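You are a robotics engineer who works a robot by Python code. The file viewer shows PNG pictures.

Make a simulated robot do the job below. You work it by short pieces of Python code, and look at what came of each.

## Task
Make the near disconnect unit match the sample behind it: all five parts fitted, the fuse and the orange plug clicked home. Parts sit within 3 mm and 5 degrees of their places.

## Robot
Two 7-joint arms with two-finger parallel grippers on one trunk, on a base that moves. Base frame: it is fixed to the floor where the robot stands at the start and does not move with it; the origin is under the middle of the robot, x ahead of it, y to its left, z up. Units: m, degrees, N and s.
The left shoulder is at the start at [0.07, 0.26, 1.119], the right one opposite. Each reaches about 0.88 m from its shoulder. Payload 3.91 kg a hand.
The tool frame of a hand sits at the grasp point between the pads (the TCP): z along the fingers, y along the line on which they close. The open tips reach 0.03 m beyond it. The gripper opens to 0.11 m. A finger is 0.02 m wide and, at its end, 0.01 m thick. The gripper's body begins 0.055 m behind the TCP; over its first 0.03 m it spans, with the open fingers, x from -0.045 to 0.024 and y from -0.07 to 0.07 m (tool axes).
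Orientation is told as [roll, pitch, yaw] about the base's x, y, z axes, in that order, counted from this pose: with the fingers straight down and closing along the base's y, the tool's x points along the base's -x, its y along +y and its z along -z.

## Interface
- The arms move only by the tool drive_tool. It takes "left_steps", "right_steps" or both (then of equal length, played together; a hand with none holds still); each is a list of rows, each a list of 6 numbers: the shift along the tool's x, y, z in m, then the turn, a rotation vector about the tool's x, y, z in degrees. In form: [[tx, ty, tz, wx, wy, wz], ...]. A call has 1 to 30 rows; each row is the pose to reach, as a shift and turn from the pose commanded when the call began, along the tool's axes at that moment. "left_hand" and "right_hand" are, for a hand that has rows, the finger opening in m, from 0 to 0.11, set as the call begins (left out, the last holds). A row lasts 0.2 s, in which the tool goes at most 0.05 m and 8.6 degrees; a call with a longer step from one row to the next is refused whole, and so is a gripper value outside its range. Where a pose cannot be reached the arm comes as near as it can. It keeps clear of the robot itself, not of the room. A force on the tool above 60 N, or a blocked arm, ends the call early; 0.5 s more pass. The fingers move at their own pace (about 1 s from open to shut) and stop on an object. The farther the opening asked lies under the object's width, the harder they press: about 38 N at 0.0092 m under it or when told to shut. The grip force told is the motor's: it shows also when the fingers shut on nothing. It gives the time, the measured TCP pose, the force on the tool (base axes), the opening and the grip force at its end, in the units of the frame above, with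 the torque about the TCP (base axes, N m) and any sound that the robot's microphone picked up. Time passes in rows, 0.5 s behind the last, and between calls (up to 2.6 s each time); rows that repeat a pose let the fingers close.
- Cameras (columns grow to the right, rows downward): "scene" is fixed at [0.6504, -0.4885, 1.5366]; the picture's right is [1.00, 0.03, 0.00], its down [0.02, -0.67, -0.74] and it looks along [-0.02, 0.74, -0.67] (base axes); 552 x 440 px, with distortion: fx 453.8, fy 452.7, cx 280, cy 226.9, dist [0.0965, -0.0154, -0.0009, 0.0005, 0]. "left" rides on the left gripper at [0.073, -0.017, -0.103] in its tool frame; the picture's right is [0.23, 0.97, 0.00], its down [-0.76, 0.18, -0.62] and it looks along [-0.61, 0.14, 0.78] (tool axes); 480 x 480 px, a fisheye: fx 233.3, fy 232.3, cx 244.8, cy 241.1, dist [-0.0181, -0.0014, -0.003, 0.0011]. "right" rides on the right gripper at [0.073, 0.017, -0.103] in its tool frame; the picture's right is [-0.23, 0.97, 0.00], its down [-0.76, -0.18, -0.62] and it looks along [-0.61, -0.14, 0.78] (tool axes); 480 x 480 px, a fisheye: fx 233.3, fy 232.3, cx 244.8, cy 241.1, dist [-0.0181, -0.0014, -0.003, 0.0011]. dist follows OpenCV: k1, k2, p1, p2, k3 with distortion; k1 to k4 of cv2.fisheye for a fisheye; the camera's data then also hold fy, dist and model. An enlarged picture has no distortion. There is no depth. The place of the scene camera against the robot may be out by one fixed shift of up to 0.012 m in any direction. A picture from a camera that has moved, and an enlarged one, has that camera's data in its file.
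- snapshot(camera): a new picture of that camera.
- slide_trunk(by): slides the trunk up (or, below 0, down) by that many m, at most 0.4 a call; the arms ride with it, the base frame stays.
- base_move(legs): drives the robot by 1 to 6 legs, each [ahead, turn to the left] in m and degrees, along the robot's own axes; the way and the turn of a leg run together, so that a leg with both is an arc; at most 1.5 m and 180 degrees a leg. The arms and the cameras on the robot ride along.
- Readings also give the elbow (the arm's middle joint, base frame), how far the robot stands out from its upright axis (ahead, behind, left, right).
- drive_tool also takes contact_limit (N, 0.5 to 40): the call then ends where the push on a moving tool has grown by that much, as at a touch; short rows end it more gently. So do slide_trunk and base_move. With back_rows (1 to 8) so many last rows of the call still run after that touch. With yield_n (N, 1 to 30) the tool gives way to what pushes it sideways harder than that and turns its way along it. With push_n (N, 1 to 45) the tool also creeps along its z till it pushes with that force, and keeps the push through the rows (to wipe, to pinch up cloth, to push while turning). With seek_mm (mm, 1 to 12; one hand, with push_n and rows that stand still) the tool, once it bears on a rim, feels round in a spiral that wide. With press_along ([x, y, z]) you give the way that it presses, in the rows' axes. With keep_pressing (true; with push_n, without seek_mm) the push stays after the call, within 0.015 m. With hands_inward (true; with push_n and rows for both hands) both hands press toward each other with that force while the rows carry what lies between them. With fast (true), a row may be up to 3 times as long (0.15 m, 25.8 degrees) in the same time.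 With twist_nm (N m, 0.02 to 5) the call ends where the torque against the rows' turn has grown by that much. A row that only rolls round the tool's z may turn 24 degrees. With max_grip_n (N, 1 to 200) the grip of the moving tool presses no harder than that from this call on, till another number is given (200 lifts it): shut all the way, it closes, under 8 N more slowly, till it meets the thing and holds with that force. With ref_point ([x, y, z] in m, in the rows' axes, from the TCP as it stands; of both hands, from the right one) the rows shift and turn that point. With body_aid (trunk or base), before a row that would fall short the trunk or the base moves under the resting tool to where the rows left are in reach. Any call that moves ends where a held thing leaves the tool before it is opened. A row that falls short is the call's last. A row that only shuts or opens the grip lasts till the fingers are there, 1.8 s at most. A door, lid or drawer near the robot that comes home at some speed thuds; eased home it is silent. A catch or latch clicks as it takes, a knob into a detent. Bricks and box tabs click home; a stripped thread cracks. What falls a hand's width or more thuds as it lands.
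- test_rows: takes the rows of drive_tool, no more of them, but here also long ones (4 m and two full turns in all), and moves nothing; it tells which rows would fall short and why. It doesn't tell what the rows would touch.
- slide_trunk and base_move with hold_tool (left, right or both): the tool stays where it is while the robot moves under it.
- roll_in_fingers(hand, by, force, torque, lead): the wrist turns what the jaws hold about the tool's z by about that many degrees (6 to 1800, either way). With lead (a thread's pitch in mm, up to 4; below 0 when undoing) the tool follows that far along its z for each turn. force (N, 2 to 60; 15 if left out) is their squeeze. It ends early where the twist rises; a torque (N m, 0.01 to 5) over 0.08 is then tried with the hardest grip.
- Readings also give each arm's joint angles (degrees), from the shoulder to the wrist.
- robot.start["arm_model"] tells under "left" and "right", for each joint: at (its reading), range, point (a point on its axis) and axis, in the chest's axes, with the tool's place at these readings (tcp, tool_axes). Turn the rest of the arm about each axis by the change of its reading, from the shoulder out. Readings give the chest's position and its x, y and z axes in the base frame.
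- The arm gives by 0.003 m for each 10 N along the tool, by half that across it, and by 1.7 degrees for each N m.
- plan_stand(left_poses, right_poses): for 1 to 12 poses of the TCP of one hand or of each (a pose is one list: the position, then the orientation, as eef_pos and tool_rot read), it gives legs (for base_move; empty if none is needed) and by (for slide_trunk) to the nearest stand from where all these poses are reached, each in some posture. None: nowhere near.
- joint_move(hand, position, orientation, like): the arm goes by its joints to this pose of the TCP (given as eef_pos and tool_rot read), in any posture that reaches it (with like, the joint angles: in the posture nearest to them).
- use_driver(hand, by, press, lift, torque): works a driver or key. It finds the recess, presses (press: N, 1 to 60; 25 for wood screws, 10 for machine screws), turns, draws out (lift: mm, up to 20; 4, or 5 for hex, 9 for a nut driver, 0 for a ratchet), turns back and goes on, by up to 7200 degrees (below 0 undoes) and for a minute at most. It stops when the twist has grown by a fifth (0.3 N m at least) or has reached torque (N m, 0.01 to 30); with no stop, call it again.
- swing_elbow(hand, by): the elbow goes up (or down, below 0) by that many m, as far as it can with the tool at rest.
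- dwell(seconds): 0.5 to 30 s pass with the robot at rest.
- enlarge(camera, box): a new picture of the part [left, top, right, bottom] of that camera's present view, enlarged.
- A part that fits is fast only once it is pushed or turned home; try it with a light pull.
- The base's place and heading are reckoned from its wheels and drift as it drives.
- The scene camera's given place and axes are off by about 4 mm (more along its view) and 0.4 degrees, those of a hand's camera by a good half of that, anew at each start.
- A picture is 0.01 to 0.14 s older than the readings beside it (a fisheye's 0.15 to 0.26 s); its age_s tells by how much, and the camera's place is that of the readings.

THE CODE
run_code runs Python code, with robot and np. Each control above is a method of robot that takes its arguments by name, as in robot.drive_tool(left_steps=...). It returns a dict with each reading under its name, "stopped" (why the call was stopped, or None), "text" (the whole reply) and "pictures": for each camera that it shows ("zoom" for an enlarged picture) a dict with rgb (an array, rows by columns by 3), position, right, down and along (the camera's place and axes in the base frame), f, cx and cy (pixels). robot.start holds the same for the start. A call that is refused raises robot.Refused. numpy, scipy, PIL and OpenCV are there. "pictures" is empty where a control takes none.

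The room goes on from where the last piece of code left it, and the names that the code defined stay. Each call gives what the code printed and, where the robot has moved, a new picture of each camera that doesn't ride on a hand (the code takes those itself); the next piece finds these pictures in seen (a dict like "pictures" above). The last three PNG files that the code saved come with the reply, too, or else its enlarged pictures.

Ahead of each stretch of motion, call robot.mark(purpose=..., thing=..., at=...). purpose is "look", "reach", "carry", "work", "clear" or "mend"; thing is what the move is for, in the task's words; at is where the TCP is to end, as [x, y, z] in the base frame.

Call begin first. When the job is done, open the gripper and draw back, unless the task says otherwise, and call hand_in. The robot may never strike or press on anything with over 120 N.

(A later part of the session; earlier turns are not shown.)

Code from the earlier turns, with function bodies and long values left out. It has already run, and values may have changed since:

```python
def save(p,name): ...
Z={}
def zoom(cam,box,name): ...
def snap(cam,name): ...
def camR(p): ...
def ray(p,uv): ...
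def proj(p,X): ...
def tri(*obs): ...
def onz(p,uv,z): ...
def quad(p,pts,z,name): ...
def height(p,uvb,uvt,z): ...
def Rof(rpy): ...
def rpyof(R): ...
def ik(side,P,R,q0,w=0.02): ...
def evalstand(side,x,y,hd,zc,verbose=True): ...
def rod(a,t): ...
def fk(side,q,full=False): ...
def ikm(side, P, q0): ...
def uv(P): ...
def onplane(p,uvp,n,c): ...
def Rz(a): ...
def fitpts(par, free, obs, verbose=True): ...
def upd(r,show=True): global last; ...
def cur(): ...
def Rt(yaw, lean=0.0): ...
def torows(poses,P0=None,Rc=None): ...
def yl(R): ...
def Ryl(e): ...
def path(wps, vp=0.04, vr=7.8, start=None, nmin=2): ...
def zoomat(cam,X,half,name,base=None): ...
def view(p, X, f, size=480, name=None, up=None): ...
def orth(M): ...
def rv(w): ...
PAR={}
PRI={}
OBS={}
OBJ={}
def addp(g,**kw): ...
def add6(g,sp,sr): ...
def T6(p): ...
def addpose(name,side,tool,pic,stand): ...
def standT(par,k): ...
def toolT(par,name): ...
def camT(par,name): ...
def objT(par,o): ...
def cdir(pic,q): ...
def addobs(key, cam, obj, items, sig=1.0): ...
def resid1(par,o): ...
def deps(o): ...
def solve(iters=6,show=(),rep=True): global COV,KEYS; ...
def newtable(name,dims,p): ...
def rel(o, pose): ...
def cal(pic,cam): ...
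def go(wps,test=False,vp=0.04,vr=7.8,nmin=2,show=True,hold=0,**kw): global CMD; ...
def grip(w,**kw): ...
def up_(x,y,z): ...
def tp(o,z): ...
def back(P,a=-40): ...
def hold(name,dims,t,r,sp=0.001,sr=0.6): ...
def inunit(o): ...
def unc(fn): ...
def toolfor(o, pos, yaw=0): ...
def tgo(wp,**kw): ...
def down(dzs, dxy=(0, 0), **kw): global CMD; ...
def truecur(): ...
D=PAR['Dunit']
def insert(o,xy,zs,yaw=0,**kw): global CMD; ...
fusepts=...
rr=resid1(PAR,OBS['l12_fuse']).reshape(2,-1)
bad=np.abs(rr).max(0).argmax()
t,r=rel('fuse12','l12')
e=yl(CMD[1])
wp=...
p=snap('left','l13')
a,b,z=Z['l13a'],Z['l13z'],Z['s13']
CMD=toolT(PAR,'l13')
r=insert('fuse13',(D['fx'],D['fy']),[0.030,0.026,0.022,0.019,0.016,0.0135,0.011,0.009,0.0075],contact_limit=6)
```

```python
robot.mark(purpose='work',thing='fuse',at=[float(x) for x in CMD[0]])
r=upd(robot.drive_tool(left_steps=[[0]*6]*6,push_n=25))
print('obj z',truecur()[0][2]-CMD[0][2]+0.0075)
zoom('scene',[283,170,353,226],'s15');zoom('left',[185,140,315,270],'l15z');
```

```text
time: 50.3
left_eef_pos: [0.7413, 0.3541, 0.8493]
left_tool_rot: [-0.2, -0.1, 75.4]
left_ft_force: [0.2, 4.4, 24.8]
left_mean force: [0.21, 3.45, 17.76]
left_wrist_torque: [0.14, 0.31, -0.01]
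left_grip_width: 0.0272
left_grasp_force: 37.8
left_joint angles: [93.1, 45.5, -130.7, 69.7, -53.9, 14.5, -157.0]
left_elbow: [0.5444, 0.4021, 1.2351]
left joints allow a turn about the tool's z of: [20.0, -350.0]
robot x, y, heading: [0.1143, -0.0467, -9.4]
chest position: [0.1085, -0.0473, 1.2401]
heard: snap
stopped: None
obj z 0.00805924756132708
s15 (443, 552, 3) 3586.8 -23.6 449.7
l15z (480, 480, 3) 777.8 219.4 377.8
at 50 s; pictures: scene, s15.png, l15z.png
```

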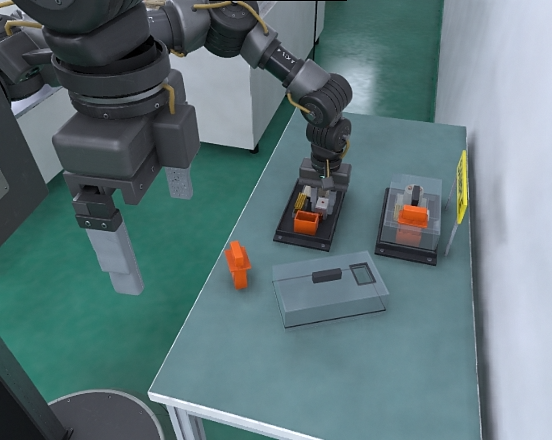

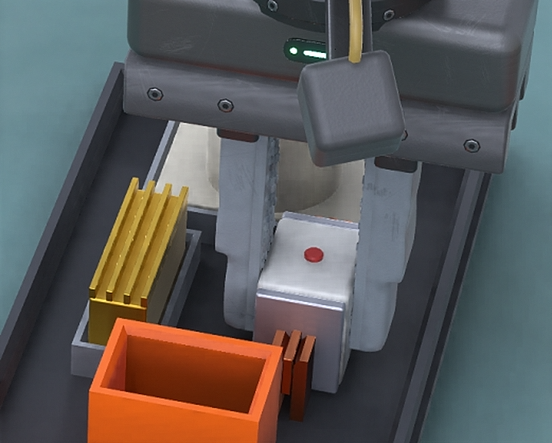

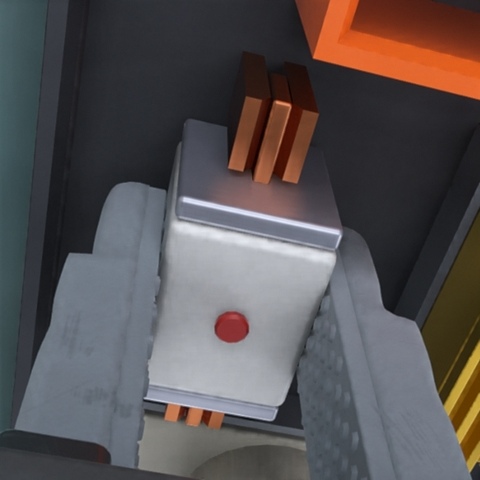

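```python
r=upd(robot.drive_tool(left_steps=[[0]*6]*5,push_n=5,press_along=[0,0,-1]))
print('obj z',truecur()[0][2]-CMD[0][2]+0.0075)
zoom('scene',[283,170,353,226],'s16');zoom('left',[185,140,315,270],'l16z');
```

```text
time: 51.5
left_eef_pos: [0.741, 0.3523, 0.8549]
left_tool_rot: [-0.5, 0.1, 75.4]
left_ft_force: [-0.5, 0.4, -1.1]
left_mean force: [-0.7, 1.5, 2.65]
left_wrist_torque: [0.01, 0.01, 0.02]
left_grip_width: 0.0272
left_grasp_force: 38.2
left_joint angles: [94.3, 46.4, -130.4, 71.6, -54.5, 13.9, -156.5]
left_elbow: [0.5391, 0.4109, 1.2419]
left joints allow a turn about the tool's z of: [20.0, -340.0]
robot x, y, heading: [0.1143, -0.0466, -9.4]
chest position: [0.1101, -0.0469, 1.2405]
heard: pop
stopped: None
obj z 0.013659247561327019
s16 (443, 552, 3) 3586.8 -23.6 449.7
l16z (480, 480, 3) 777.8 219.4 377.8
at 52 s; pictures: scene, s16.png, l16z.png
```

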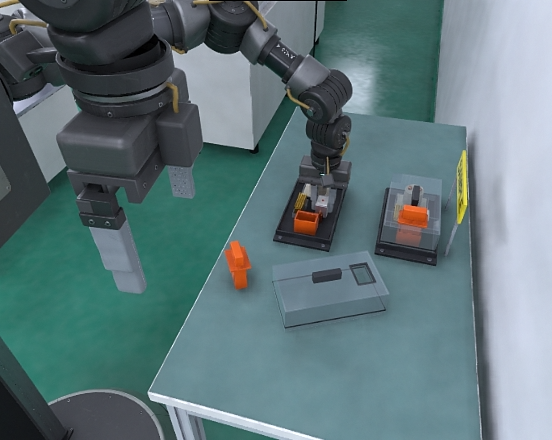

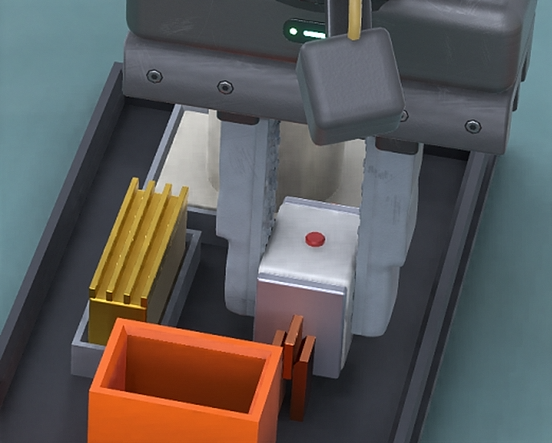

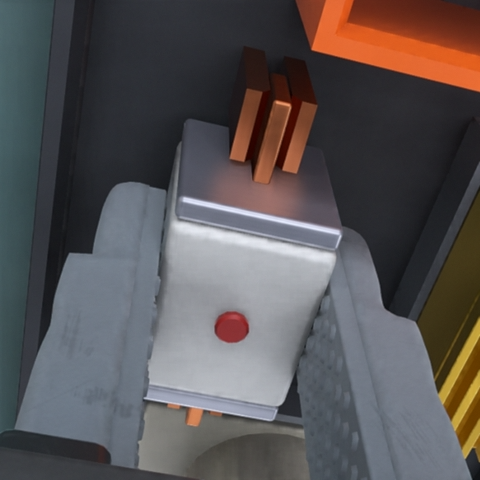

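```python
robot.mark(purpose='mend',thing='fuse',at=[float(x) for x in CMD[0]])
CMD=truecur()
r=down([-0.006,-0.014,-0.020])
p=snap('left','l17');addpose('l17','left',cur(),p,2)
zoom('left',[185,140,315,270],'l17z');zoom('left',[225,75,355,205],'l17a');zoom('scene',[283,165,353,221],'s17');
```

```text
time: 52.5
left_eef_pos: [0.7403, 0.3545, 0.873]
left_tool_rot: [-0.4, 0.2, 75.4]
left_ft_force: [-0.6, 0.3, -1.0]
left_wrist_torque: [-0.01, 0.01, 0.0]
left_grip_width: 0.0272
left_grasp_force: 38.0
left_joint angles: [97.0, 47.3, -130.3, 73.4, -56.7, 14.1, -156.5]
left_elbow: [0.5362, 0.4107, 1.2527]
left joints allow a turn about the tool's z of: [20.0, -340.0]
robot x, y, heading: [0.1143, -0.0467, -9.4]
chest position: [0.112, -0.0446, 1.2412]
stopped: None
l17z (480, 480, 3) 777.8 219.4 377.8
l17a (480, 480, 3) 576.4 81.7 570.2
s17 (443, 552, 3) 3586.8 -23.6 489.1
at 52 s; pictures: scene, l17z.png, l17a.png, s17.png
```

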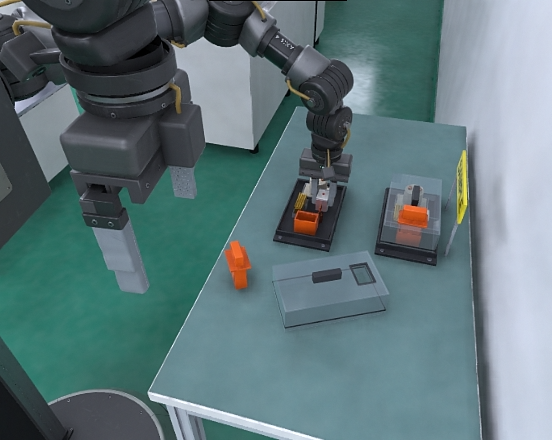

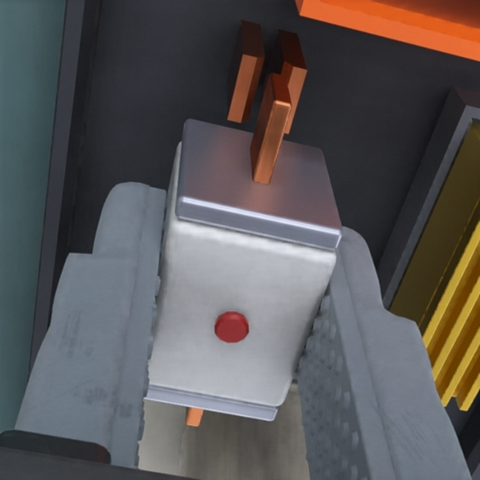

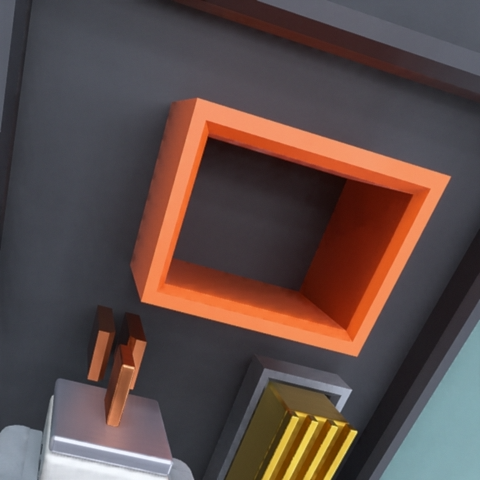

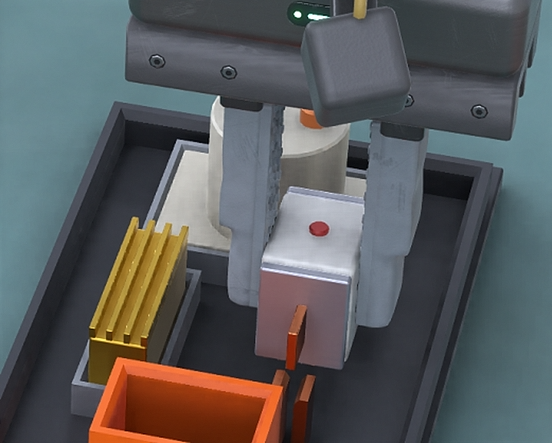

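```python
a,b,z=Z['l17a'],Z['l17z'],Z['s17']
addobs('l17_unit','l17','unit',[(a,'sx+sw,sy-sl,sh',(197.5,97)),(a,'sx-sw,sy-sl,sh',(451.5,177.5)),(a,'sx-sw,sy+sl,sh',(357.5,356.5)),(a,'sx+sw,sy+sl,sh',(141.5,301.5)),(a,'sx+sw,sy-sl,ph',(172,103)),(a,'sx+sw,sy+sl,ph',(130,262)),(a,'ex-ew,ey-el,ch',(352,390)),
(b,'fx+fw,fy-fl,fh',(243.5,54.5)),(b,'fx+fw,fy-fi,fh',(228,120)),(b,'fx-fw,fy-fl,fh',(307.5,70)),(b,'fx+fw,fy-fl,ph',(242,19)),(b,'fx-fw,fy-fl,ph',(297,33))],0.8)
OBJ['fuse17']=('held','Dfuse','l17','Hfuse');OBJ['hand17']=('tool','Dhand','l17')
addobs('s_fuse17','scene','fuse17',[(z,'0,0,hd',(319,227.5)),(z,'-w,-l,0',(254,355)),(z,'w,-l,0',(342.5,370.5)),(z,'0,-b,b1',(292.5,335.5)),(z,'0,-b,b0',(290.5,370))],0.9)
addobs('s_hand17','scene','hand17',[(z,'sx,s2,sz',(157,61.5)),(z,'sx,s1,sz',(228.5,72.5)),(z,'sx,-s2,sz',(479.5,112))],0.8)
solve(4,rep=False)
v,s=unc(lambda:inunit('fuse17'));print(v,s,np.abs(resid1(PAR,OBS['l17_unit'])).max())
assert abs(v[0]-D['fx'])<0.001 and abs(v[1]-D['fy'])<0.0012
CMD=toolT(PAR,'l17')
robot.mark(purpose='work',thing='fuse',at=[float(x) for x in toolfor('fuse17',[D['fx'],D['fy'],0.008])[:3]])
r=insert('fuse17',(D['fx'],D['fy']+0.0002),[0.029,0.025,0.021,0.017,0.013,0.010,0.007,0.0045,0.002,0.0,-0.001,-0.001,-0.001,-0.001],contact_limit=38)
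zoom('scene',[283,170,353,226],'s18');zoom('left',[185,140,315,270],'l18z');
```

```text
[ 0.0254 -0.0052  0.0327 -0.2701 -0.3913  0.0646] [0.0002 0.0002 0.0004 0.1839 0.1719 0.1445] 5.140074506821691
time: 55.4
left_eef_pos: [0.7413, 0.3549, 0.848]
left_tool_rot: [0.0, -0.2, 75.5]
left_ft_force: [2.0, 4.1, 17.7]
left_mean force: [1.0, 3.38, 17.63]
left_wrist_torque: [-0.06, 0.05, -0.05]
left_grip_width: 0.0272
left_grasp_force: 37.7
left_joint angles: [93.1, 45.6, -130.4, 70.0, -54.3, 14.2, -157.0]
left_elbow: [0.5438, 0.405, 1.234]
left joints allow a turn about the tool's z of: [20.0, -350.0]
robot x, y, heading: [0.1143, -0.0467, -9.4]
chest position: [0.1103, -0.0463, 1.2407]
heard: snap
stopped: None
object z now about 0.006942034764643279
s18 (443, 552, 3) 3586.8 -23.6 449.7
l18z (480, 480, 3) 777.8 219.4 377.8
at 55 s; pictures: scene, s18.png, l18z.png
```

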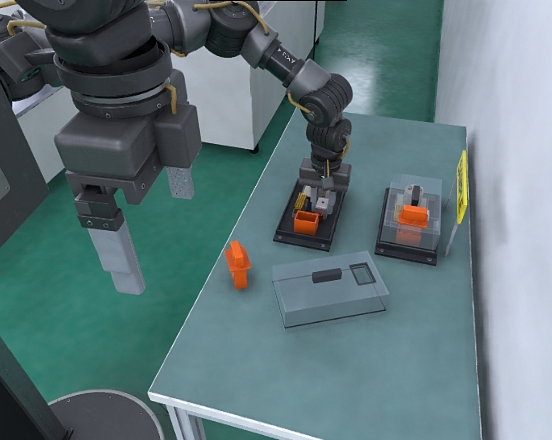

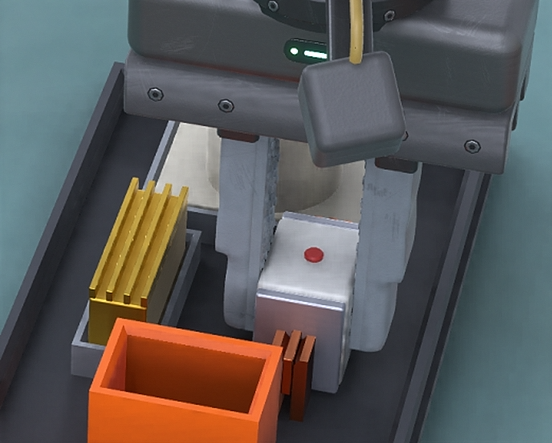

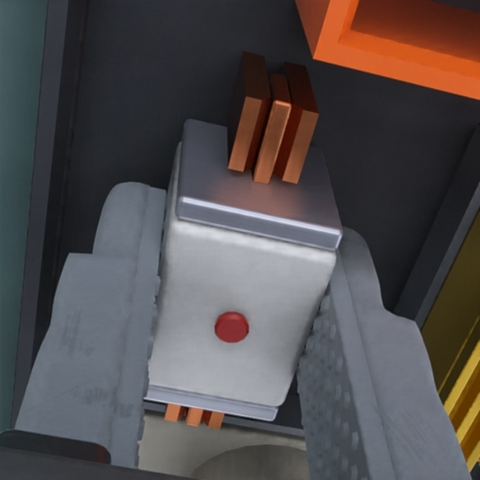

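```python
r=insert('fuse17',(D['fx'],D['fy']+0.0002),[0.003,0.0065,0.009,0.0105,0.0105,0.0105,0.0105])
zoom('scene',[283,170,353,226],'s19');zoom('left',[185,140,315,270],'l19z');
```

```text
time: 56.9
left_eef_pos: [0.7413, 0.3549, 0.848]
left_tool_rot: [0.0, -0.1, 75.5]
left_ft_force: [-1.4, -2.0, -7.2]
left_mean force: [-1.65, -1.67, -7.31]
left_wrist_torque: [-0.09, -0.16, 0.04]
left_grip_width: 0.0272
left_grasp_force: 38.0
left_joint angles: [93.5, 46.0, -130.3, 70.9, -54.5, 13.7, -156.7]
left_elbow: [0.5406, 0.4061, 1.2398]
left joints allow a turn about the tool's z of: [20.0, -350.0]
robot x, y, heading: [0.1143, -0.0466, -9.4]
chest position: [0.1126, -0.0461, 1.2407]
stopped: None
object z now about 0.006942034764643279
s19 (443, 552, 3) 3586.8 -23.6 449.7
l19z (480, 480, 3) 777.8 219.4 377.8
at 57 s; pictures: scene, s19.png, l19z.png
```

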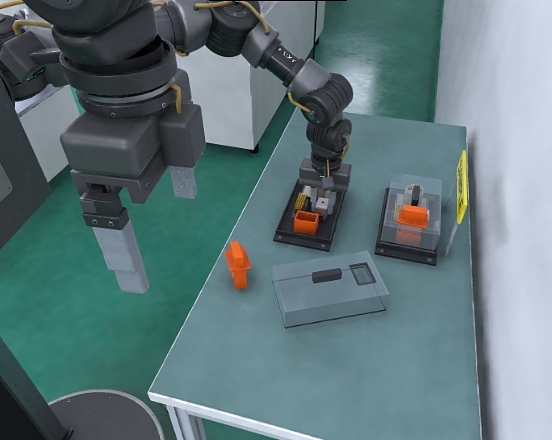

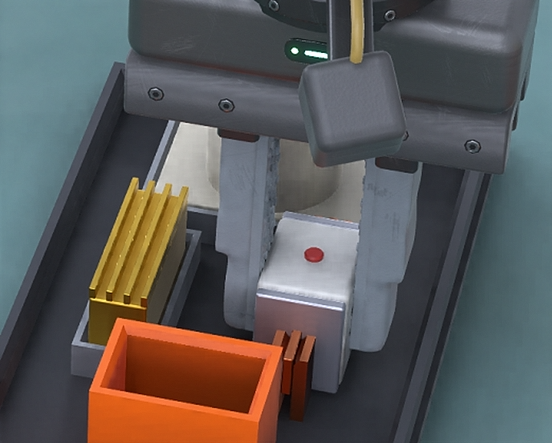

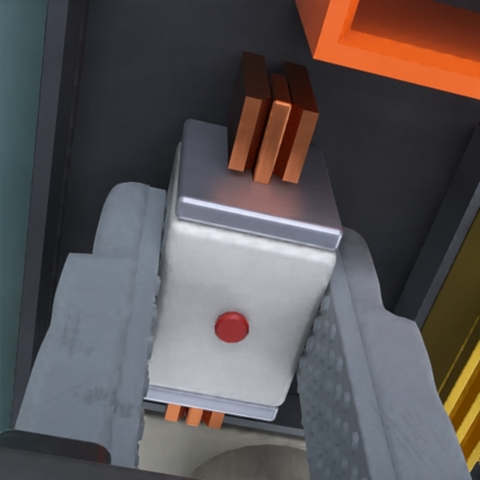

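```python
robot.mark(purpose='clear',thing='fuse',at=[float(x) for x in CMD[0]+[0,0,0.06]])
r=grip(0.042)
tk,Rk=objT(PAR,'cov2');yk=PAR['Ocov2']['a']+90;e=yl(CMD[1]);K=PAR['Dcov'];print(tk,{k:round(float(v),4) for k,v in K.items()})
gk=tk+Rk@[0,0.002,0]
robot.mark(purpose='reach',thing='cover',at=[float(x) for x in gk+[0,0,0.097]])
wp=[list(CMD[0]+[0,0,0.06])+list(e),list(CMD[0]+[0,-0.04,0.10])+[e[0]+16,0,0],list(gk+[0,0,0.152])+[yk,0,0]]
r=tgo(wp)
p=snap('left','l20');addpose('l20','left',cur(),p,2)
zoom('left',[170,40,380,250],'l20z');zoom('scene',[262,235,402,345],'s20');
```

```text
time: 58.4
left_eef_pos: [0.7403, 0.3547, 0.8503]
left_tool_rot: [-0.1, -0.2, 75.5]
left_ft_force: [0.7, 0.4, -0.1]
left_mean force: [0.21, -0.75, -1.96]
left_wrist_torque: [0.0, 0.01, 0.02]
left_grip_width: 0.0425
left_grasp_force: 0.0
left_joint angles: [93.6, 46.1, -130.3, 71.0, -54.6, 13.7, -156.7]
left_elbow: [0.5417, 0.4051, 1.2386]
left joints allow a turn about the tool's z of: [20.0, -350.0]
robot x, y, heading: [0.1143, -0.0467, -9.4]
chest position: [0.1114, -0.0465, 1.2411]
stopped: None
[0.7359 0.0977 0.7998] {'w': 0.058, 'l': 0.0998, 'h': 0.0637, 'wy': -0.0677, 'ww': 0.0265, 'wl': 0.0183, 'wh': 0.0652, 'gy': 0.0047, 'gw': 0.006, 'gl': 0.028, 'H': 0.0843}
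19 every row is in reach
time: 62.6
left_eef_pos: [0.7356, 0.0945, 0.9499]
left_tool_rot: [-0.2, -0.4, -166.9]
left_ft_force: [0.2, -0.5, 0.1]
left_wrist_torque: [0.0, 0.01, 0.01]
left_grip_width: 0.0425
left_grasp_force: 0.1
left_joint angles: [98.7, 24.6, -113.2, 80.8, -72.0, 11.2, -11.2]
left_elbow: [0.5947, 0.2705, 1.284]
left joints allow a turn about the tool's z of: [170.0, -180.0]
robot x, y, heading: [0.1143, -0.0467, -9.4]
chest position: [0.1116, -0.0468, 1.2406]
stopped: None
l20z (480, 480, 3) 308.4 157.0 466.3
s20 (443, 552, 3) 1800.7 71.3 -28.3
at 63 s; pictures: scene, l20.png, l20z.png, s20.png
```

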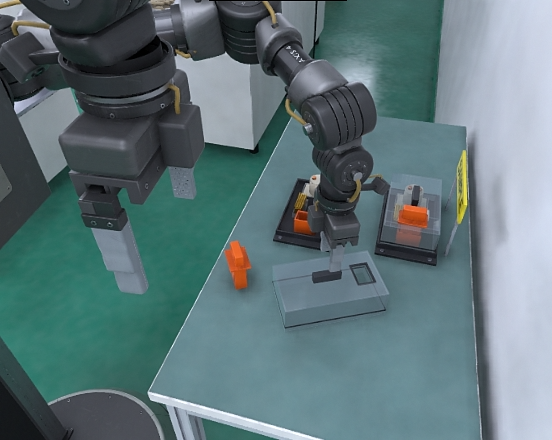

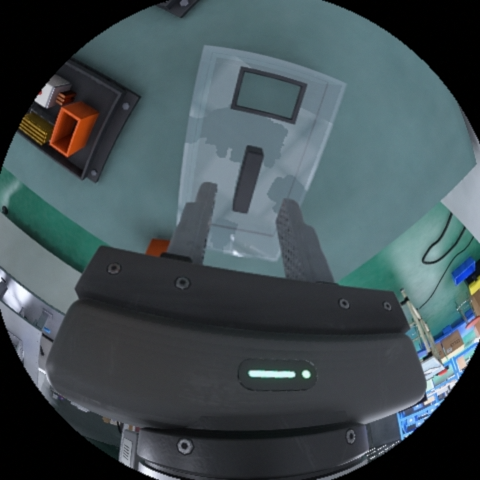

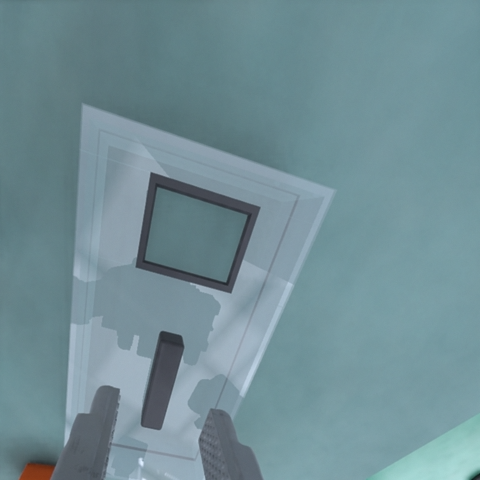

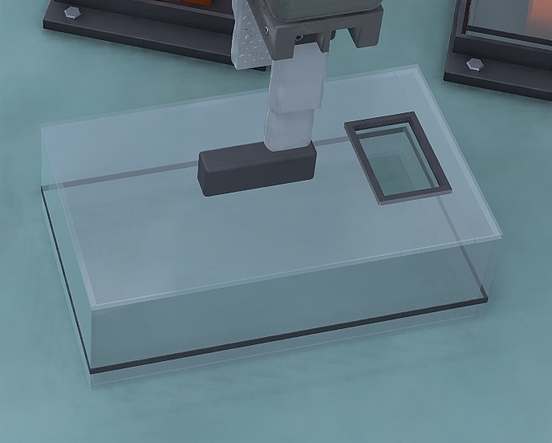

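```python
z=Z['l20z'];addobs('l20_cov','l20','cov2',[(z,'w,-l,h',(82,103)),(z,'-w,-l,h',(337,190)),(z,'ww,wy-wl,wh',(151,172)),(z,'-ww,wy-wl,wh',(260.5,207)),(z,'-ww,wy+wl,wh',(231,293)),(z,'ww,wy+wl,wh',(135.5,266.5)),(z,'gw,gy+gl,H',(140.5,425)),(z,'-gw,gy+gl,H',(161,430))],0.8)
solve(4,rep=False,show=['Ocov2','Dcov','Pl20']);rr=resid1(PAR,OBS['l20_cov']);print(rr.round(1));print(rel('cov2','l20'))
assert np.abs(rr).max()<5
zoom('left',[15,55,145,185],'l20u')
CMD=toolT(PAR,'l20');tk,Rk=objT(PAR,'cov2');yk=PAR['Ocov2']['a']+90;gk=tk+Rk@[0,0.002,K['h']+0.0345]
r=tgo([list(gk)+[yk,0,0]],vp=0.02)
if r['stopped'] is None: r=grip(0.0)
p=snap('left','l21');addpose('l21','left',cur(),p,2)
zoom('left',[170,40,400,270],'l21z');zoom('scene',[262,235,402,345],'s21');
```

```text
Ocov2 x=0.7360(0.0012) y=0.0975(0.0013) a=103.3780(0.2030)
Dcov w=0.0580(0.0002) l=0.0997(0.0002) h=0.0639(0.0004) wy=-0.0677(0.0002) ww=0.0264(0.0002) wl=0.0183(0.0002) wh=0.0654(0.0004) gy=0.0045(0.0003) gw=0.0064(0.0003) gl=0.0279(0.0003) H=0.0840(0.0006)
Pl20 tx=-0.0008(0.0003) ty=0.0009(0.0004) tz=0.0001(0.0005) rx=0.0269(0.0788) ry=0.0253(0.0783) rz=0.0295(0.0750)
[-0.1 -0.6 -0.5 -0.1  0.2 -0.1  0.5 -1.  -0.1 -0.5  0.   0.1 -0.   0.2  1.1 -0.3]
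(array([0.0036, 0.0009, 0.1508]), array([[-0.0012, -1.    , -0.0067],
       [-1.    ,  0.0013, -0.0034],
       [ 0.0034,  0.0067, -1.    ]]))
l20u (480, 480, 3) 255.3 547.4 547.4
5 every row is in reach
time: 64.0
left_eef_pos: [0.7375, 0.0945, 0.8995]
left_tool_rot: [0.0, 0.1, -167.0]
left_ft_force: [-0.2, -0.2, -0.4]
left_wrist_torque: [0.0, 0.02, 0.02]
left_grip_width: 0.0425
left_grasp_force: 0.0
left_joint angles: [93.3, 23.8, -114.3, 78.1, -68.0, 7.5, -12.5]
left_elbow: [0.6004, 0.2671, 1.2489]
left joints allow a turn about the tool's z of: [170.0, -190.0]
robot x, y, heading: [0.1143, -0.0467, -9.4]
chest position: [0.1117, -0.0465, 1.2406]
stopped: None
time: 65.1
left_eef_pos: [0.7371, 0.0941, 0.8993]
left_tool_rot: [0.0, 0.1, -166.9]
left_ft_force: [0.3, -0.2, -0.2]
left_mean force: [-0.34, 0.24, 0.53]
left_wrist_torque: [0.06, -0.05, 0.04]
left_grip_width: 0.0133
left_grasp_force: 37.9
left_joint angles: [93.2, 23.8, -114.3, 78.1, -68.0, 7.4, -12.4]
left_elbow: [0.6004, 0.2671, 1.2489]
left joints allow a turn about the tool's z of: [170.0, -190.0]
robot x, y, heading: [0.1143, -0.0467, -9.4]
chest position: [0.1115, -0.0467, 1.2406]
stopped: None
l21z (480, 480, 3) 183.1 87.1 392.6
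s21 (443, 552, 3) 1800.7 71.3 -28.3
at 65 s; pictures: scene, l21.png, l21z.png, s21.png
```

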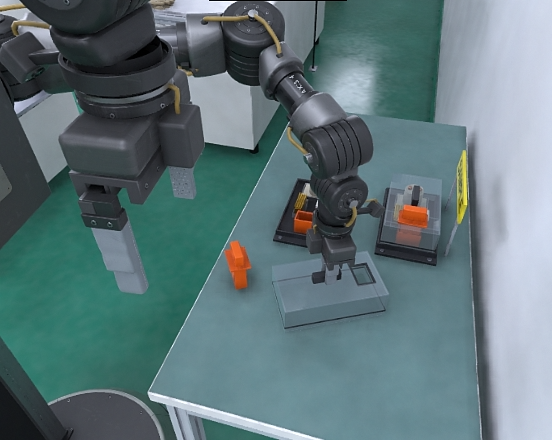

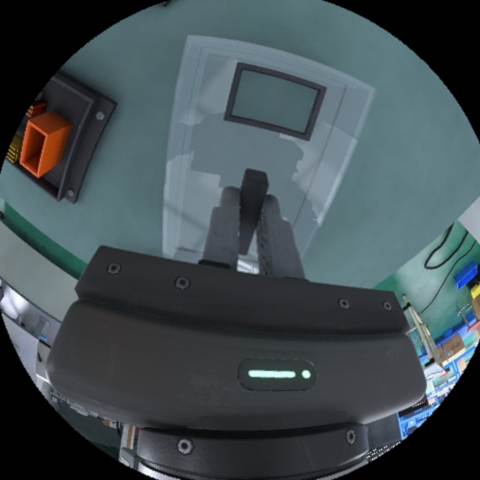

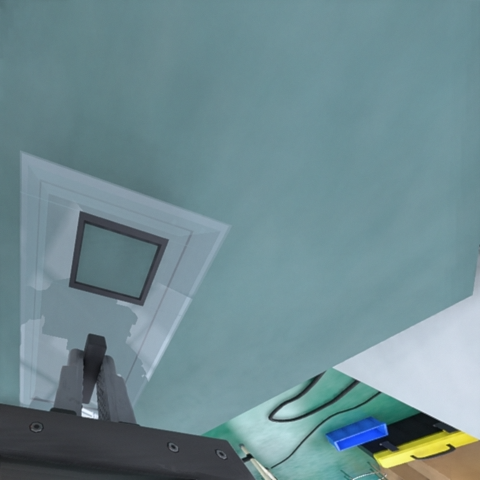

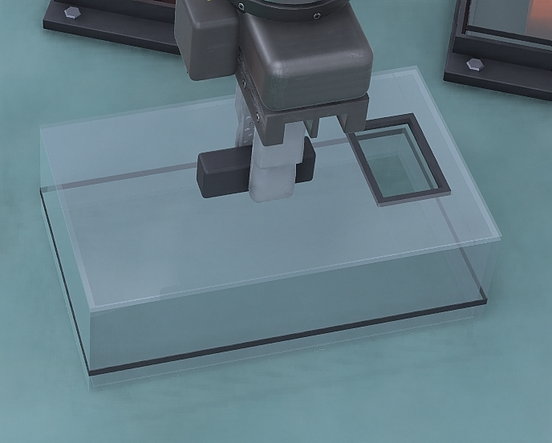

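```python
zoom('left',[218,58,332,146],'l21w');zoom('left',[178,30,260,130],'l21a');zoom('left',[300,78,382,160],'l21b');
```

```text
l21w (480, 480, 3) 710.2 106.7 788.5
l21a (480, 480, 3) 547.9 334.4 765.8
l21b (480, 480, 3) 726.1 -166.3 750.6
at 65 s; pictures: l21w.png, l21a.png, l21b.png
```

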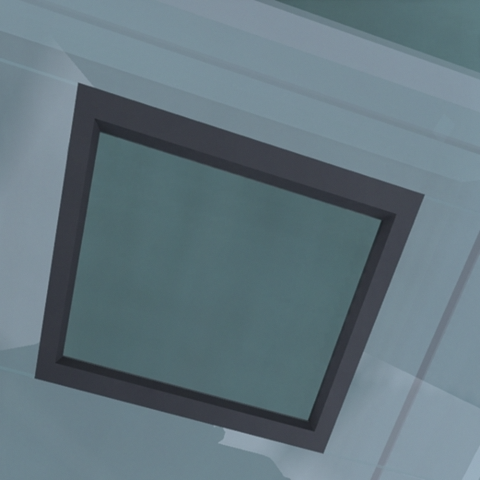

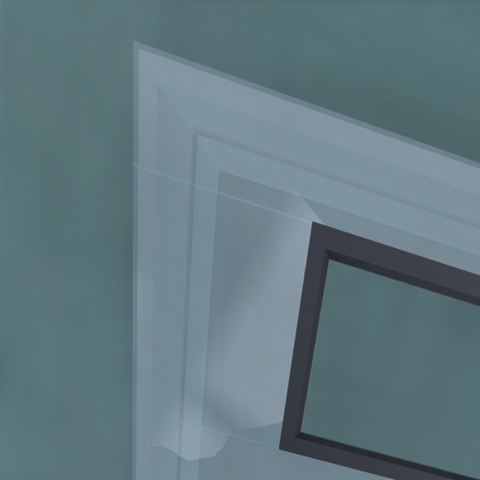

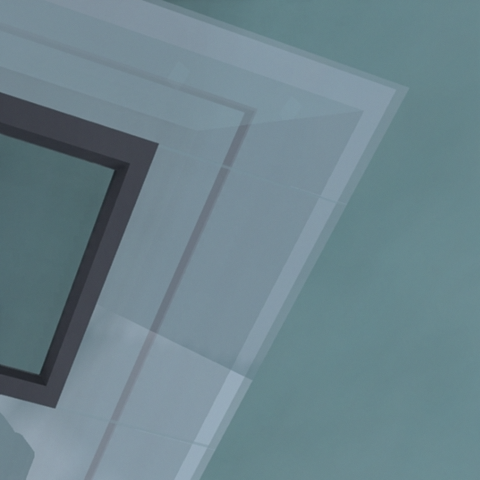

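```python
newtable('cov21','Dcov',PAR['Ocov2']);addp('Dcov',iw=(0.023,0.003),il=(0.015,0.003))
w,a,b=Z['l21w'],Z['l21a'],Z['l21b']
covpts=[(w,'ww,wy-wl,wh',(78.5,82.5)),(w,'-ww,wy-wl,wh',(424.5,194.5)),(w,'-ww,wy+wl,wh',(324,453)),(w,'ww,wy+wl,wh',(35,378)),(a,'w,-l,h',(133.5,40.5)),(b,'-w,-l,h',(410,88))]
addobs('l21_cov','l21','cov21',covpts,0.8)
z=Z['s21'];addobs('s_cov21','scene','cov21',[(z,'-w,l,0',(89.5,391)),(z,'-w,l,h',(90.5,312)),(z,'w,l,h',(40,128)),(z,'-w,-l,h',(501,238)),(z,'w,-l,h',(416,66)),(z,'ww,wy-wl,wh',(412.5,112.5)),(z,'-ww,wy-wl,wh',(450.5,191)),(z,'-ww,wy+wl,wh',(379,203))],1.2)
solve(4,rep=False,show=['Ocov21','Dcov','Pl21']);rr=resid1(PAR,OBS['l21_cov']);print(rr.round(1))
t,r=rel('cov21','l21');print(t,r);hold('cov','Dcov',t,r,0.001,0.7)
cw_=cal(w,'l21');tk,Rk=objT(PAR,'cov21');print('window inner',[(Rk.T@(onz(cw_,q,tk[2]+0.0625)-tk))[:2] for q in [(100,131),(381,220),(308,420),(63,356)]])
OBJ['covH']=('held','Dcov','l21','Hcov')
CMD=toolT(PAR,'l21');e=yl(CMD[1]);e[0]%=360
robot.mark(purpose='carry',thing='cover',at=[float(x) for x in toolfor('covH',[0,0,D['ph']])[:3]])
wp=[list(CMD[0]+[0,0,0.05])+list(e),list(CMD[0]+[-0.002,0.025,0.092])+[e[0]-12,0,0],toolfor('covH',[0,-0.012,0.09],5),toolfor('covH',[0,0,0.068]),toolfor('covH',[0,0,0.032])]
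r=tgo(wp)
p=snap('left','l22');addpose('l22','left',cur(),p,2)
zoom('left',[218,58,332,146],'l22w');zoom('left',[150,40,350,200],'l22a');zoom('scene',[255,155,380,255],'s22');
```

```text
Ocov21 x=0.7355(0.0012) y=0.0968(0.0013) a=103.3954(0.2006)
Dcov w=0.0581(0.0002) l=0.0998(0.0002) h=0.0639(0.0004) wy=-0.0678(0.0002) ww=0.0263(0.0001) wl=0.0183(0.0001) wh=0.0652(0.0004) gy=0.0045(0.0003) gw=0.0064(0.0002) gl=0.0279(0.0002) H=0.0839(0.0006) iw=0.0230(0.0030) il=0.0150(0.0030)
Pl21 tx=-0.0005(0.0003) ty=-0.0005(0.0004) tz=-0.0004(0.0004) rx=0.0043(0.0785) ry=0.0235(0.0783) rz=0.0089(0.0735)
[ 0.2  0.7  0.1  0.1 -0.3 -1.   0.2  0.5  0.1 -0.2  0.2 -0.6]
[0.001  0.0001 0.0988] [[-0.0026 -1.      0.0013]
 [-1.      0.0026 -0.0007]
 [ 0.0007 -0.0013 -1.    ]]
window inner [array([ 0.0224, -0.0822]), array([-0.022 , -0.0822]), array([-0.0221, -0.0535]), array([ 0.0224, -0.0533])]
20 every row is in reach
time: 69.6
left_eef_pos: [0.7195, 0.3675, 0.9308]
left_tool_rot: [0.0, 0.1, 75.8]
left_ft_force: [0.9, -1.0, -2.0]
left_wrist_torque: [0.01, 0.0, -0.01]
left_grip_width: 0.0133
left_grasp_force: 37.8
left_joint angles: [104.8, 52.9, -128.4, 81.6, -64.9, 12.6, -156.4]
left_elbow: [0.5098, 0.4425, 1.2878]
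left joints allow a turn about the tool's z of: [20.0, -330.0]
robot x, y, heading: [0.1143, -0.0467, -9.4]
chest position: [0.1116, -0.0465, 1.2415]
stopped: None
l22w (480, 480, 3) 710.2 106.7 788.5
l22a (480, 480, 3) 357.4 224.2 517.1
s22 (443, 552, 3) 2010.3 110.9 318.2
at 70 s; pictures: scene, l22w.png, l22a.png, s22.png
```

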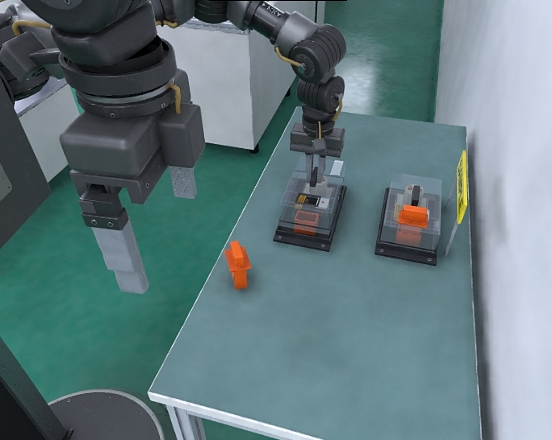

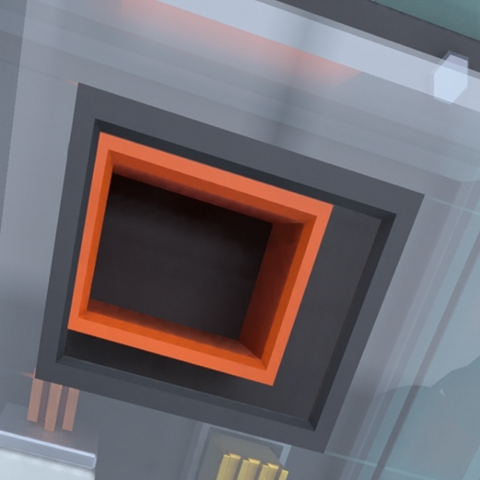

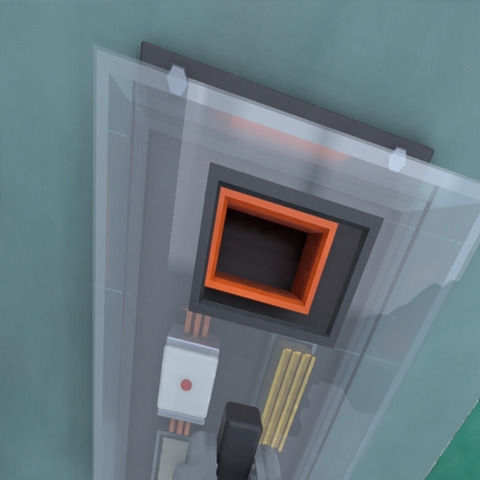

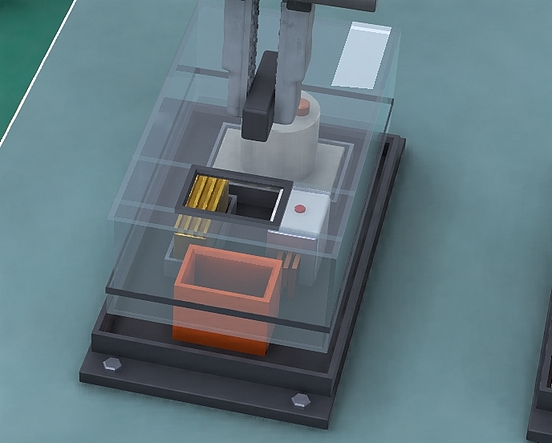

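```python
w,a,z=Z['l22w'],Z['l22a'],Z['s22']
for k in ['rx','ry','rz']: PRI[('Hcov',k)]=(0,0.15)
for k in ['tx','ty','tz']: PRI[('Hcov',k)]=(0,0.0003)
OBJ['cov22']=('held','Dcov','l22','Hcov')
addobs('l22_cov','l22','cov22',[(w,e,q) for _,e,q in covpts[:4]]+[(a,'w,-l,h',(94,44))],0.8)
addobs('l22_unit','l22','unit',[(w,'sx-sw,sy-sl,sh',(334,205.5)),(w,'sx-sw,sy+sl,sh',(273,386)),(w,'sx+sw,sy+sl,sh',(67,327)),(a,'pw,-pl,ph',(141.5,41.5)),(a,'-pw,-pl,ph',(434,150.5)),(a,'fx,fy,ph+0.0368',(186,385.5))],0.8)
addobs('s_cov22','scene','cov22',[(z,'-w,-l,h',(107,218)),(z,'w,-l,h',(341,256)),(z,'w,l,h',(401,28)),(z,'-w,-l,0',(104,312)),(z,'w,-l,0',(327,353)),(z,'-ww,wy+wl,wh',(192,166)),(z,'ww,wy+wl,wh',(294,181)),(z,'-ww,wy-wl,wh',(176,209))],1.0)
solve(4,rep=False,show=['Hcov','Pl22'])
for k in ['l22_cov','l22_unit','s_cov22']: print(k,resid1(PAR,OBS[k]).round(1))
print(unc(lambda:inunit('cov22')))
zoom('scene',[268,205,340,262],'s22b');
```

```text
Hcov tx=-0.0001(0.0002) ty=0.0000(0.0002) tz=-0.0002(0.0003) rx=0.1074(0.1218) ry=-0.0005(0.1206) rz=0.0586(0.0903)
Pl22 tx=0.0006(0.0003) ty=0.0007(0.0003) tz=-0.0005(0.0004) rx=0.0450(0.0746) ry=-0.0164(0.0738) rz=0.0339(0.0692)
l22_cov [ 0.1  0.1 -0.1  0.3 -0.4  0.3 -0.1 -0.6 -0.4  0.4]
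l22_unit [ 0.2 -0.2 -2.5 -0.2  1.2  0.1  0.3  0.6  1.  -1.  -0.1 -0.1]
s_cov22 [-0.2 -2.7  0.7  2.7  1.4  0.3 -0.  -0.5 -1.1  0.2  1.4 -0.3 -1.3 -1.6 -0.  -0.4]
(array([0.0003, 0.0011, 0.032 , 0.1034, 0.0272, 0.4775]), array([0.0002, 0.0003, 0.0004, 0.1352, 0.1349, 0.1055]))
s22b (443, 552, 3) 3486.5 91.9 170.4
at 70 s; pictures: s22b.png
```

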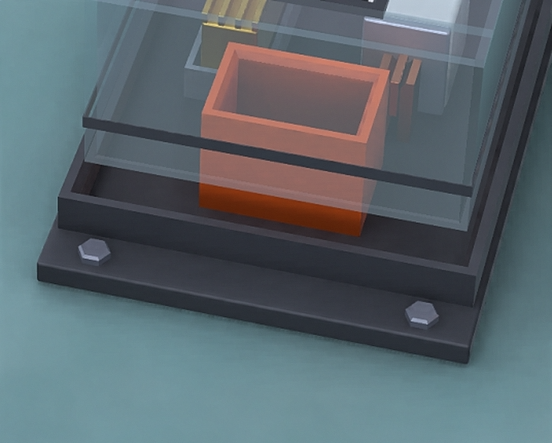

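```python
b=Z['s22b']
addobs('s_cov22','scene','cov22',[(z,'-w,-l,h',(107,218)),(z,'w,l,h',(401,28)),(b,'-w,-l,0',(84,161)),(b,'w,-l,0',(469,230)),(z,'-ww,wy+wl,wh',(192,166)),(z,'ww,wy+wl,wh',(294,181)),(z,'-ww,wy-wl,wh',(176,209))],1.0)
solve(4,rep=False);print(resid1(PAR,OBS['s_cov22']).round(1));print(unc(lambda:inunit('cov22')))
CMD=toolT(PAR,'l22')
r=insert('cov22',(0,0),[0.028,0.024,0.020,0.016,0.012,0.0095,0.008,0.007,0.006],contact_limit=5)
zoom('scene',[268,205,340,262],'s23b');zoom('left',[150,40,350,200],'l23a');zoom('scene',[255,155,380,255],'s23');
```

```text
[-0.3  0.6  0.9  0.1  0.3 -0.1 -0.6 -0.7  1.5 -0.8 -0.9 -1.3  0.2 -0.2]
(array([ 0.0003,  0.0011,  0.0318,  0.1216, -0.0225,  0.4733]), array([0.0002, 0.0003, 0.0004, 0.1384, 0.1284, 0.1039]))
time: 72.1
left_eef_pos: [0.7185, 0.3675, 0.9079]
left_tool_rot: [0.0, 0.1, 75.3]
left_ft_force: [0.9, -0.1, -2.1]
left_wrist_torque: [0.0, 0.02, 0.0]
left_grip_width: 0.0133
left_grasp_force: 38.0
left_joint angles: [101.7, 52.5, -128.3, 80.7, -62.3, 11.6, -156.8]
left_elbow: [0.5145, 0.4408, 1.2711]
left joints allow a turn about the tool's z of: [20.0, -340.0]
robot x, y, heading: [0.1143, -0.0467, -9.4]
chest position: [0.1118, -0.0463, 1.2414]
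stopped in row 9 (left hand): the force on the tool changed by as much as was asked; the commanded pose now lies on the row's line, as far along as the tool got
stopped: stopped in row 9 (left hand): the force on the tool changed by as much as was asked; the commanded pose now lies on the row's line, as far along as the tool got
object z now about 0.008791054444714841
s23b (443, 552, 3) 3486.5 91.9 170.4
l23a (480, 480, 3) 357.4 224.2 517.1
s23 (443, 552, 3) 2010.3 110.9 318.2
at 72 s; pictures: scene, s23b.png, l23a.png, s23.png
```

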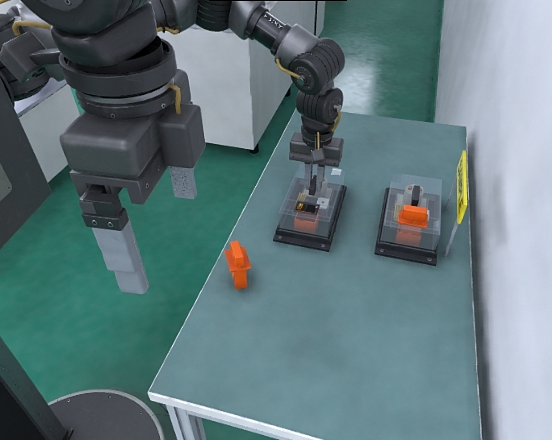

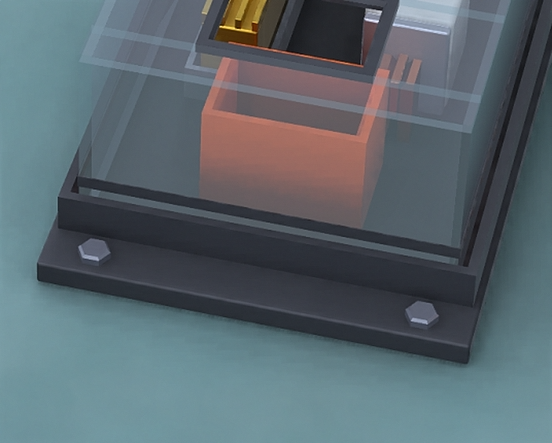

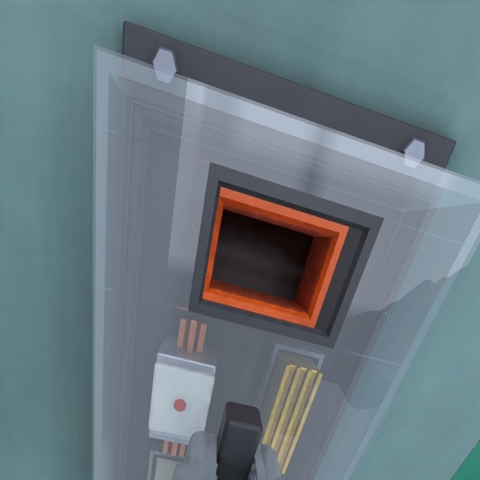

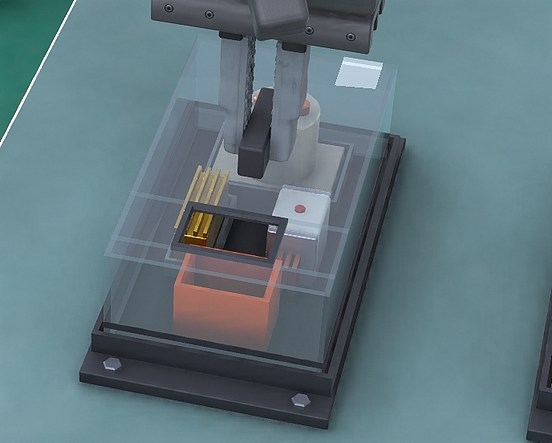

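```python
CMD=(CMD[0]+[0,0,0.002],CMD[1])
robot.mark(purpose='clear',thing='cover',at=[float(x) for x in CMD[0]+[0,0,0.045]])
r=grip(0.045)
tq,Rq=objT(PAR,'plug');yq=PAR['Oplug']['a']+90;e=yl(CMD[1])
robot.mark(purpose='reach',thing='orange plug',at=[float(x) for x in tq+[0,0,0.104]])
wp=[list(CMD[0]+[0,0,0.035])+list(e),list(CMD[0]+[-0.025,-0.035,0.058])+[e[0]+5,0,0],list(tq+[0,0,0.158])+[yq,0,0]]
r=tgo(wp)
p=snap('left','l24');addpose('l24','left',cur(),p,2)
zoomat('left',tq+[0,0,0.07],62,'l24z');zoomat('scene',tq+[0,0,0.06],36,'s24');zoom('scene',[255,155,380,255],'s24u');
```

```text
time: 72.8
left_eef_pos: [0.7185, 0.3657, 0.907]
left_tool_rot: [0.0, 0.1, 75.3]
left_ft_force: [1.0, 0.1, -0.5]
left_mean force: [0.3, 0.16, -0.34]
left_wrist_torque: [0.03, 0.01, 0.04]
left_grip_width: 0.0453
left_grasp_force: 0.0
left_joint angles: [101.6, 52.4, -128.2, 80.6, -62.3, 11.6, -156.7]
left_elbow: [0.5145, 0.4408, 1.2711]
left joints allow a turn about the tool's z of: [20.0, -340.0]
robot x, y, heading: [0.1143, -0.0467, -9.4]
chest position: [0.1118, -0.0465, 1.2415]
stopped: None
10 every row is in reach
time: 75.3
left_eef_pos: [0.5549, 0.1411, 0.9587]
left_tool_rot: [-0.2, 0.2, 107.5]
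left_ft_force: [0.4, 0.8, -0.4]
left_wrist_torque: [-0.01, 0.02, -0.01]
left_grip_width: 0.0453
left_grasp_force: 0.1
left_joint angles: [104.1, 38.8, -115.6, 130.5, -70.2, -2.6, -64.3]
left_elbow: [0.5603, 0.3602, 1.308]
left joints allow a turn about the tool's z of: [100.0, -230.0]
robot x, y, heading: [0.1143, -0.0467, -9.4]
chest position: [0.112, -0.0451, 1.2437]
stopped: None
l24z (480, 480, 3) 767.9 243.1 500.0
s24 (443, 552, 3) 2790.4 514.8 -12.9
s24u (443, 552, 3) 2010.3 110.9 318.2
at 75 s; pictures: scene, l24z.png, s24.png, s24u.png
```

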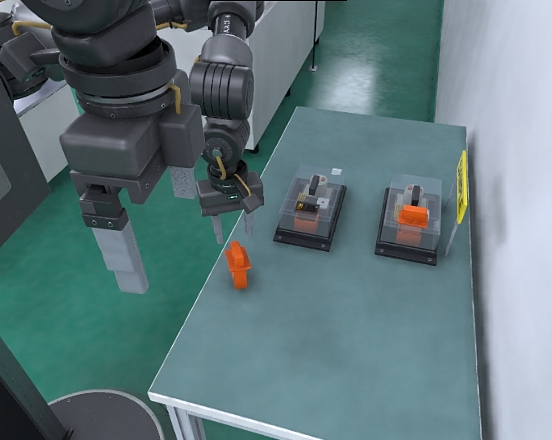

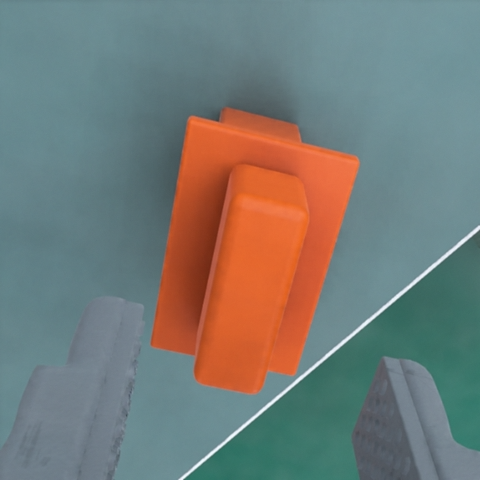

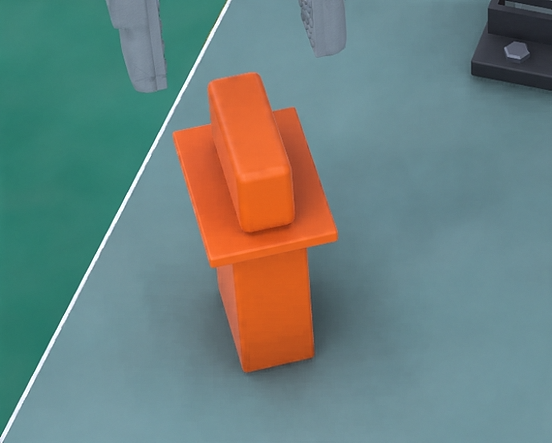

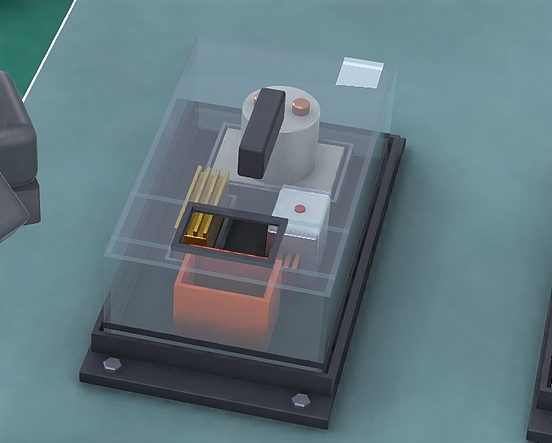

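```python
z=Z['l24z'];addobs('l24_plug','l24','plug',[(z,'w,-l,h',(187,121)),(z,'-w,-l,h',(360,163)),(z,'-w,l,h',(295,377)),(z,'w,l,h',(150,346)),(z,'bw,-bl,0',(222,106)),(z,'-bw,-bl,0',(299,125))],0.9)
solve(4,rep=False,show=['Oplug','Dplug','Pl24']);rr=resid1(PAR,OBS['l24_plug']);print(rr.round(1));print(rel('plug','l24'))
assert np.abs(rr).max()<5
Q=PAR['Dplug'];CMD=toolT(PAR,'l24');tq,Rq=objT(PAR,'plug');yq=PAR['Oplug']['a']+90
r=tgo([list(tq+[0,0,Q['h']+0.034])+[yq,0,0]],vp=0.02)
if r['stopped'] is None: r=grip(0.0)
p=snap('left','l25');addpose('l25','left',cur(),p,2)
zoom('left',[175,110,335,270],'l25z');zoomat('scene',tq+[0,0,0.06],36,'s25');
```

```text
Oplug x=0.5552(0.0011) y=0.1437(0.0009) a=17.9772(0.2155)
Dplug w=0.0210(0.0001) l=0.0298(0.0001) h=0.0698(0.0005) h0=0.0654(0.0005) bw=0.0124(0.0001) bl=0.0205(0.0004) gw=0.0085(0.0002) gl=0.0221(0.0004) H=0.0975(0.0007)
Pl24 tx=0.0007(0.0003) ty=-0.0001(0.0003) tz=0.0001(0.0005) rx=0.0120(0.0760) ry=-0.0110(0.0740) rz=-0.0115(0.0765)
[ 0.4 -0.  -0.4 -0.7  0.2 -0.  -0.9 -0.4 -0.3  1.2  0.1  0.3]
(array([-0.0005, -0.0006,  0.1597]), array([[-0.0061, -1.    ,  0.0033],
       [-1.    ,  0.0061, -0.0047],
       [ 0.0047, -0.0033, -1.    ]]))
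5 every row is in reach
time: 76.7
left_eef_pos: [0.5557, 0.1417, 0.9018]
left_tool_rot: [0.4, 0.0, 107.9]
left_ft_force: [0.5, -0.5, 0.5]
left_wrist_torque: [0.02, -0.01, -0.01]
left_grip_width: 0.0453
left_grasp_force: 0.1
left_joint angles: [95.8, 38.2, -117.5, 125.6, -67.5, -9.5, -68.4]
left_elbow: [0.5655, 0.3583, 1.2605]
left joints allow a turn about the tool's z of: [100.0, -240.0]
robot x, y, heading: [0.1143, -0.0467, -9.4]
chest position: [0.1121, -0.0455, 1.2437]
stopped: None
time: 77.5
left_eef_pos: [0.5562, 0.1418, 0.9021]
left_tool_rot: [0.3, -0.2, 108.0]
left_ft_force: [0.2, -0.1, 1.1]
left_mean force: [-0.03, -0.01, -0.05]
left_wrist_torque: [-0.01, 0.02, 0.03]
left_grip_width: 0.0176
left_grasp_force: 37.8
left_joint angles: [95.9, 38.1, -117.5, 125.5, -67.7, -9.4, -68.3]
left_elbow: [0.5678, 0.3594, 1.2605]
left joints allow a turn about the tool's z of: [100.0, -240.0]
robot x, y, heading: [0.1143, -0.0467, -9.4]
chest position: [0.1119, -0.0458, 1.2443]
stopped: None
l25z (480, 480, 3) 586.9 206.0 401.0
s25 (443, 552, 3) 2790.4 514.8 -12.9
at 78 s; pictures: scene, l25.png, l25z.png, s25.png
```

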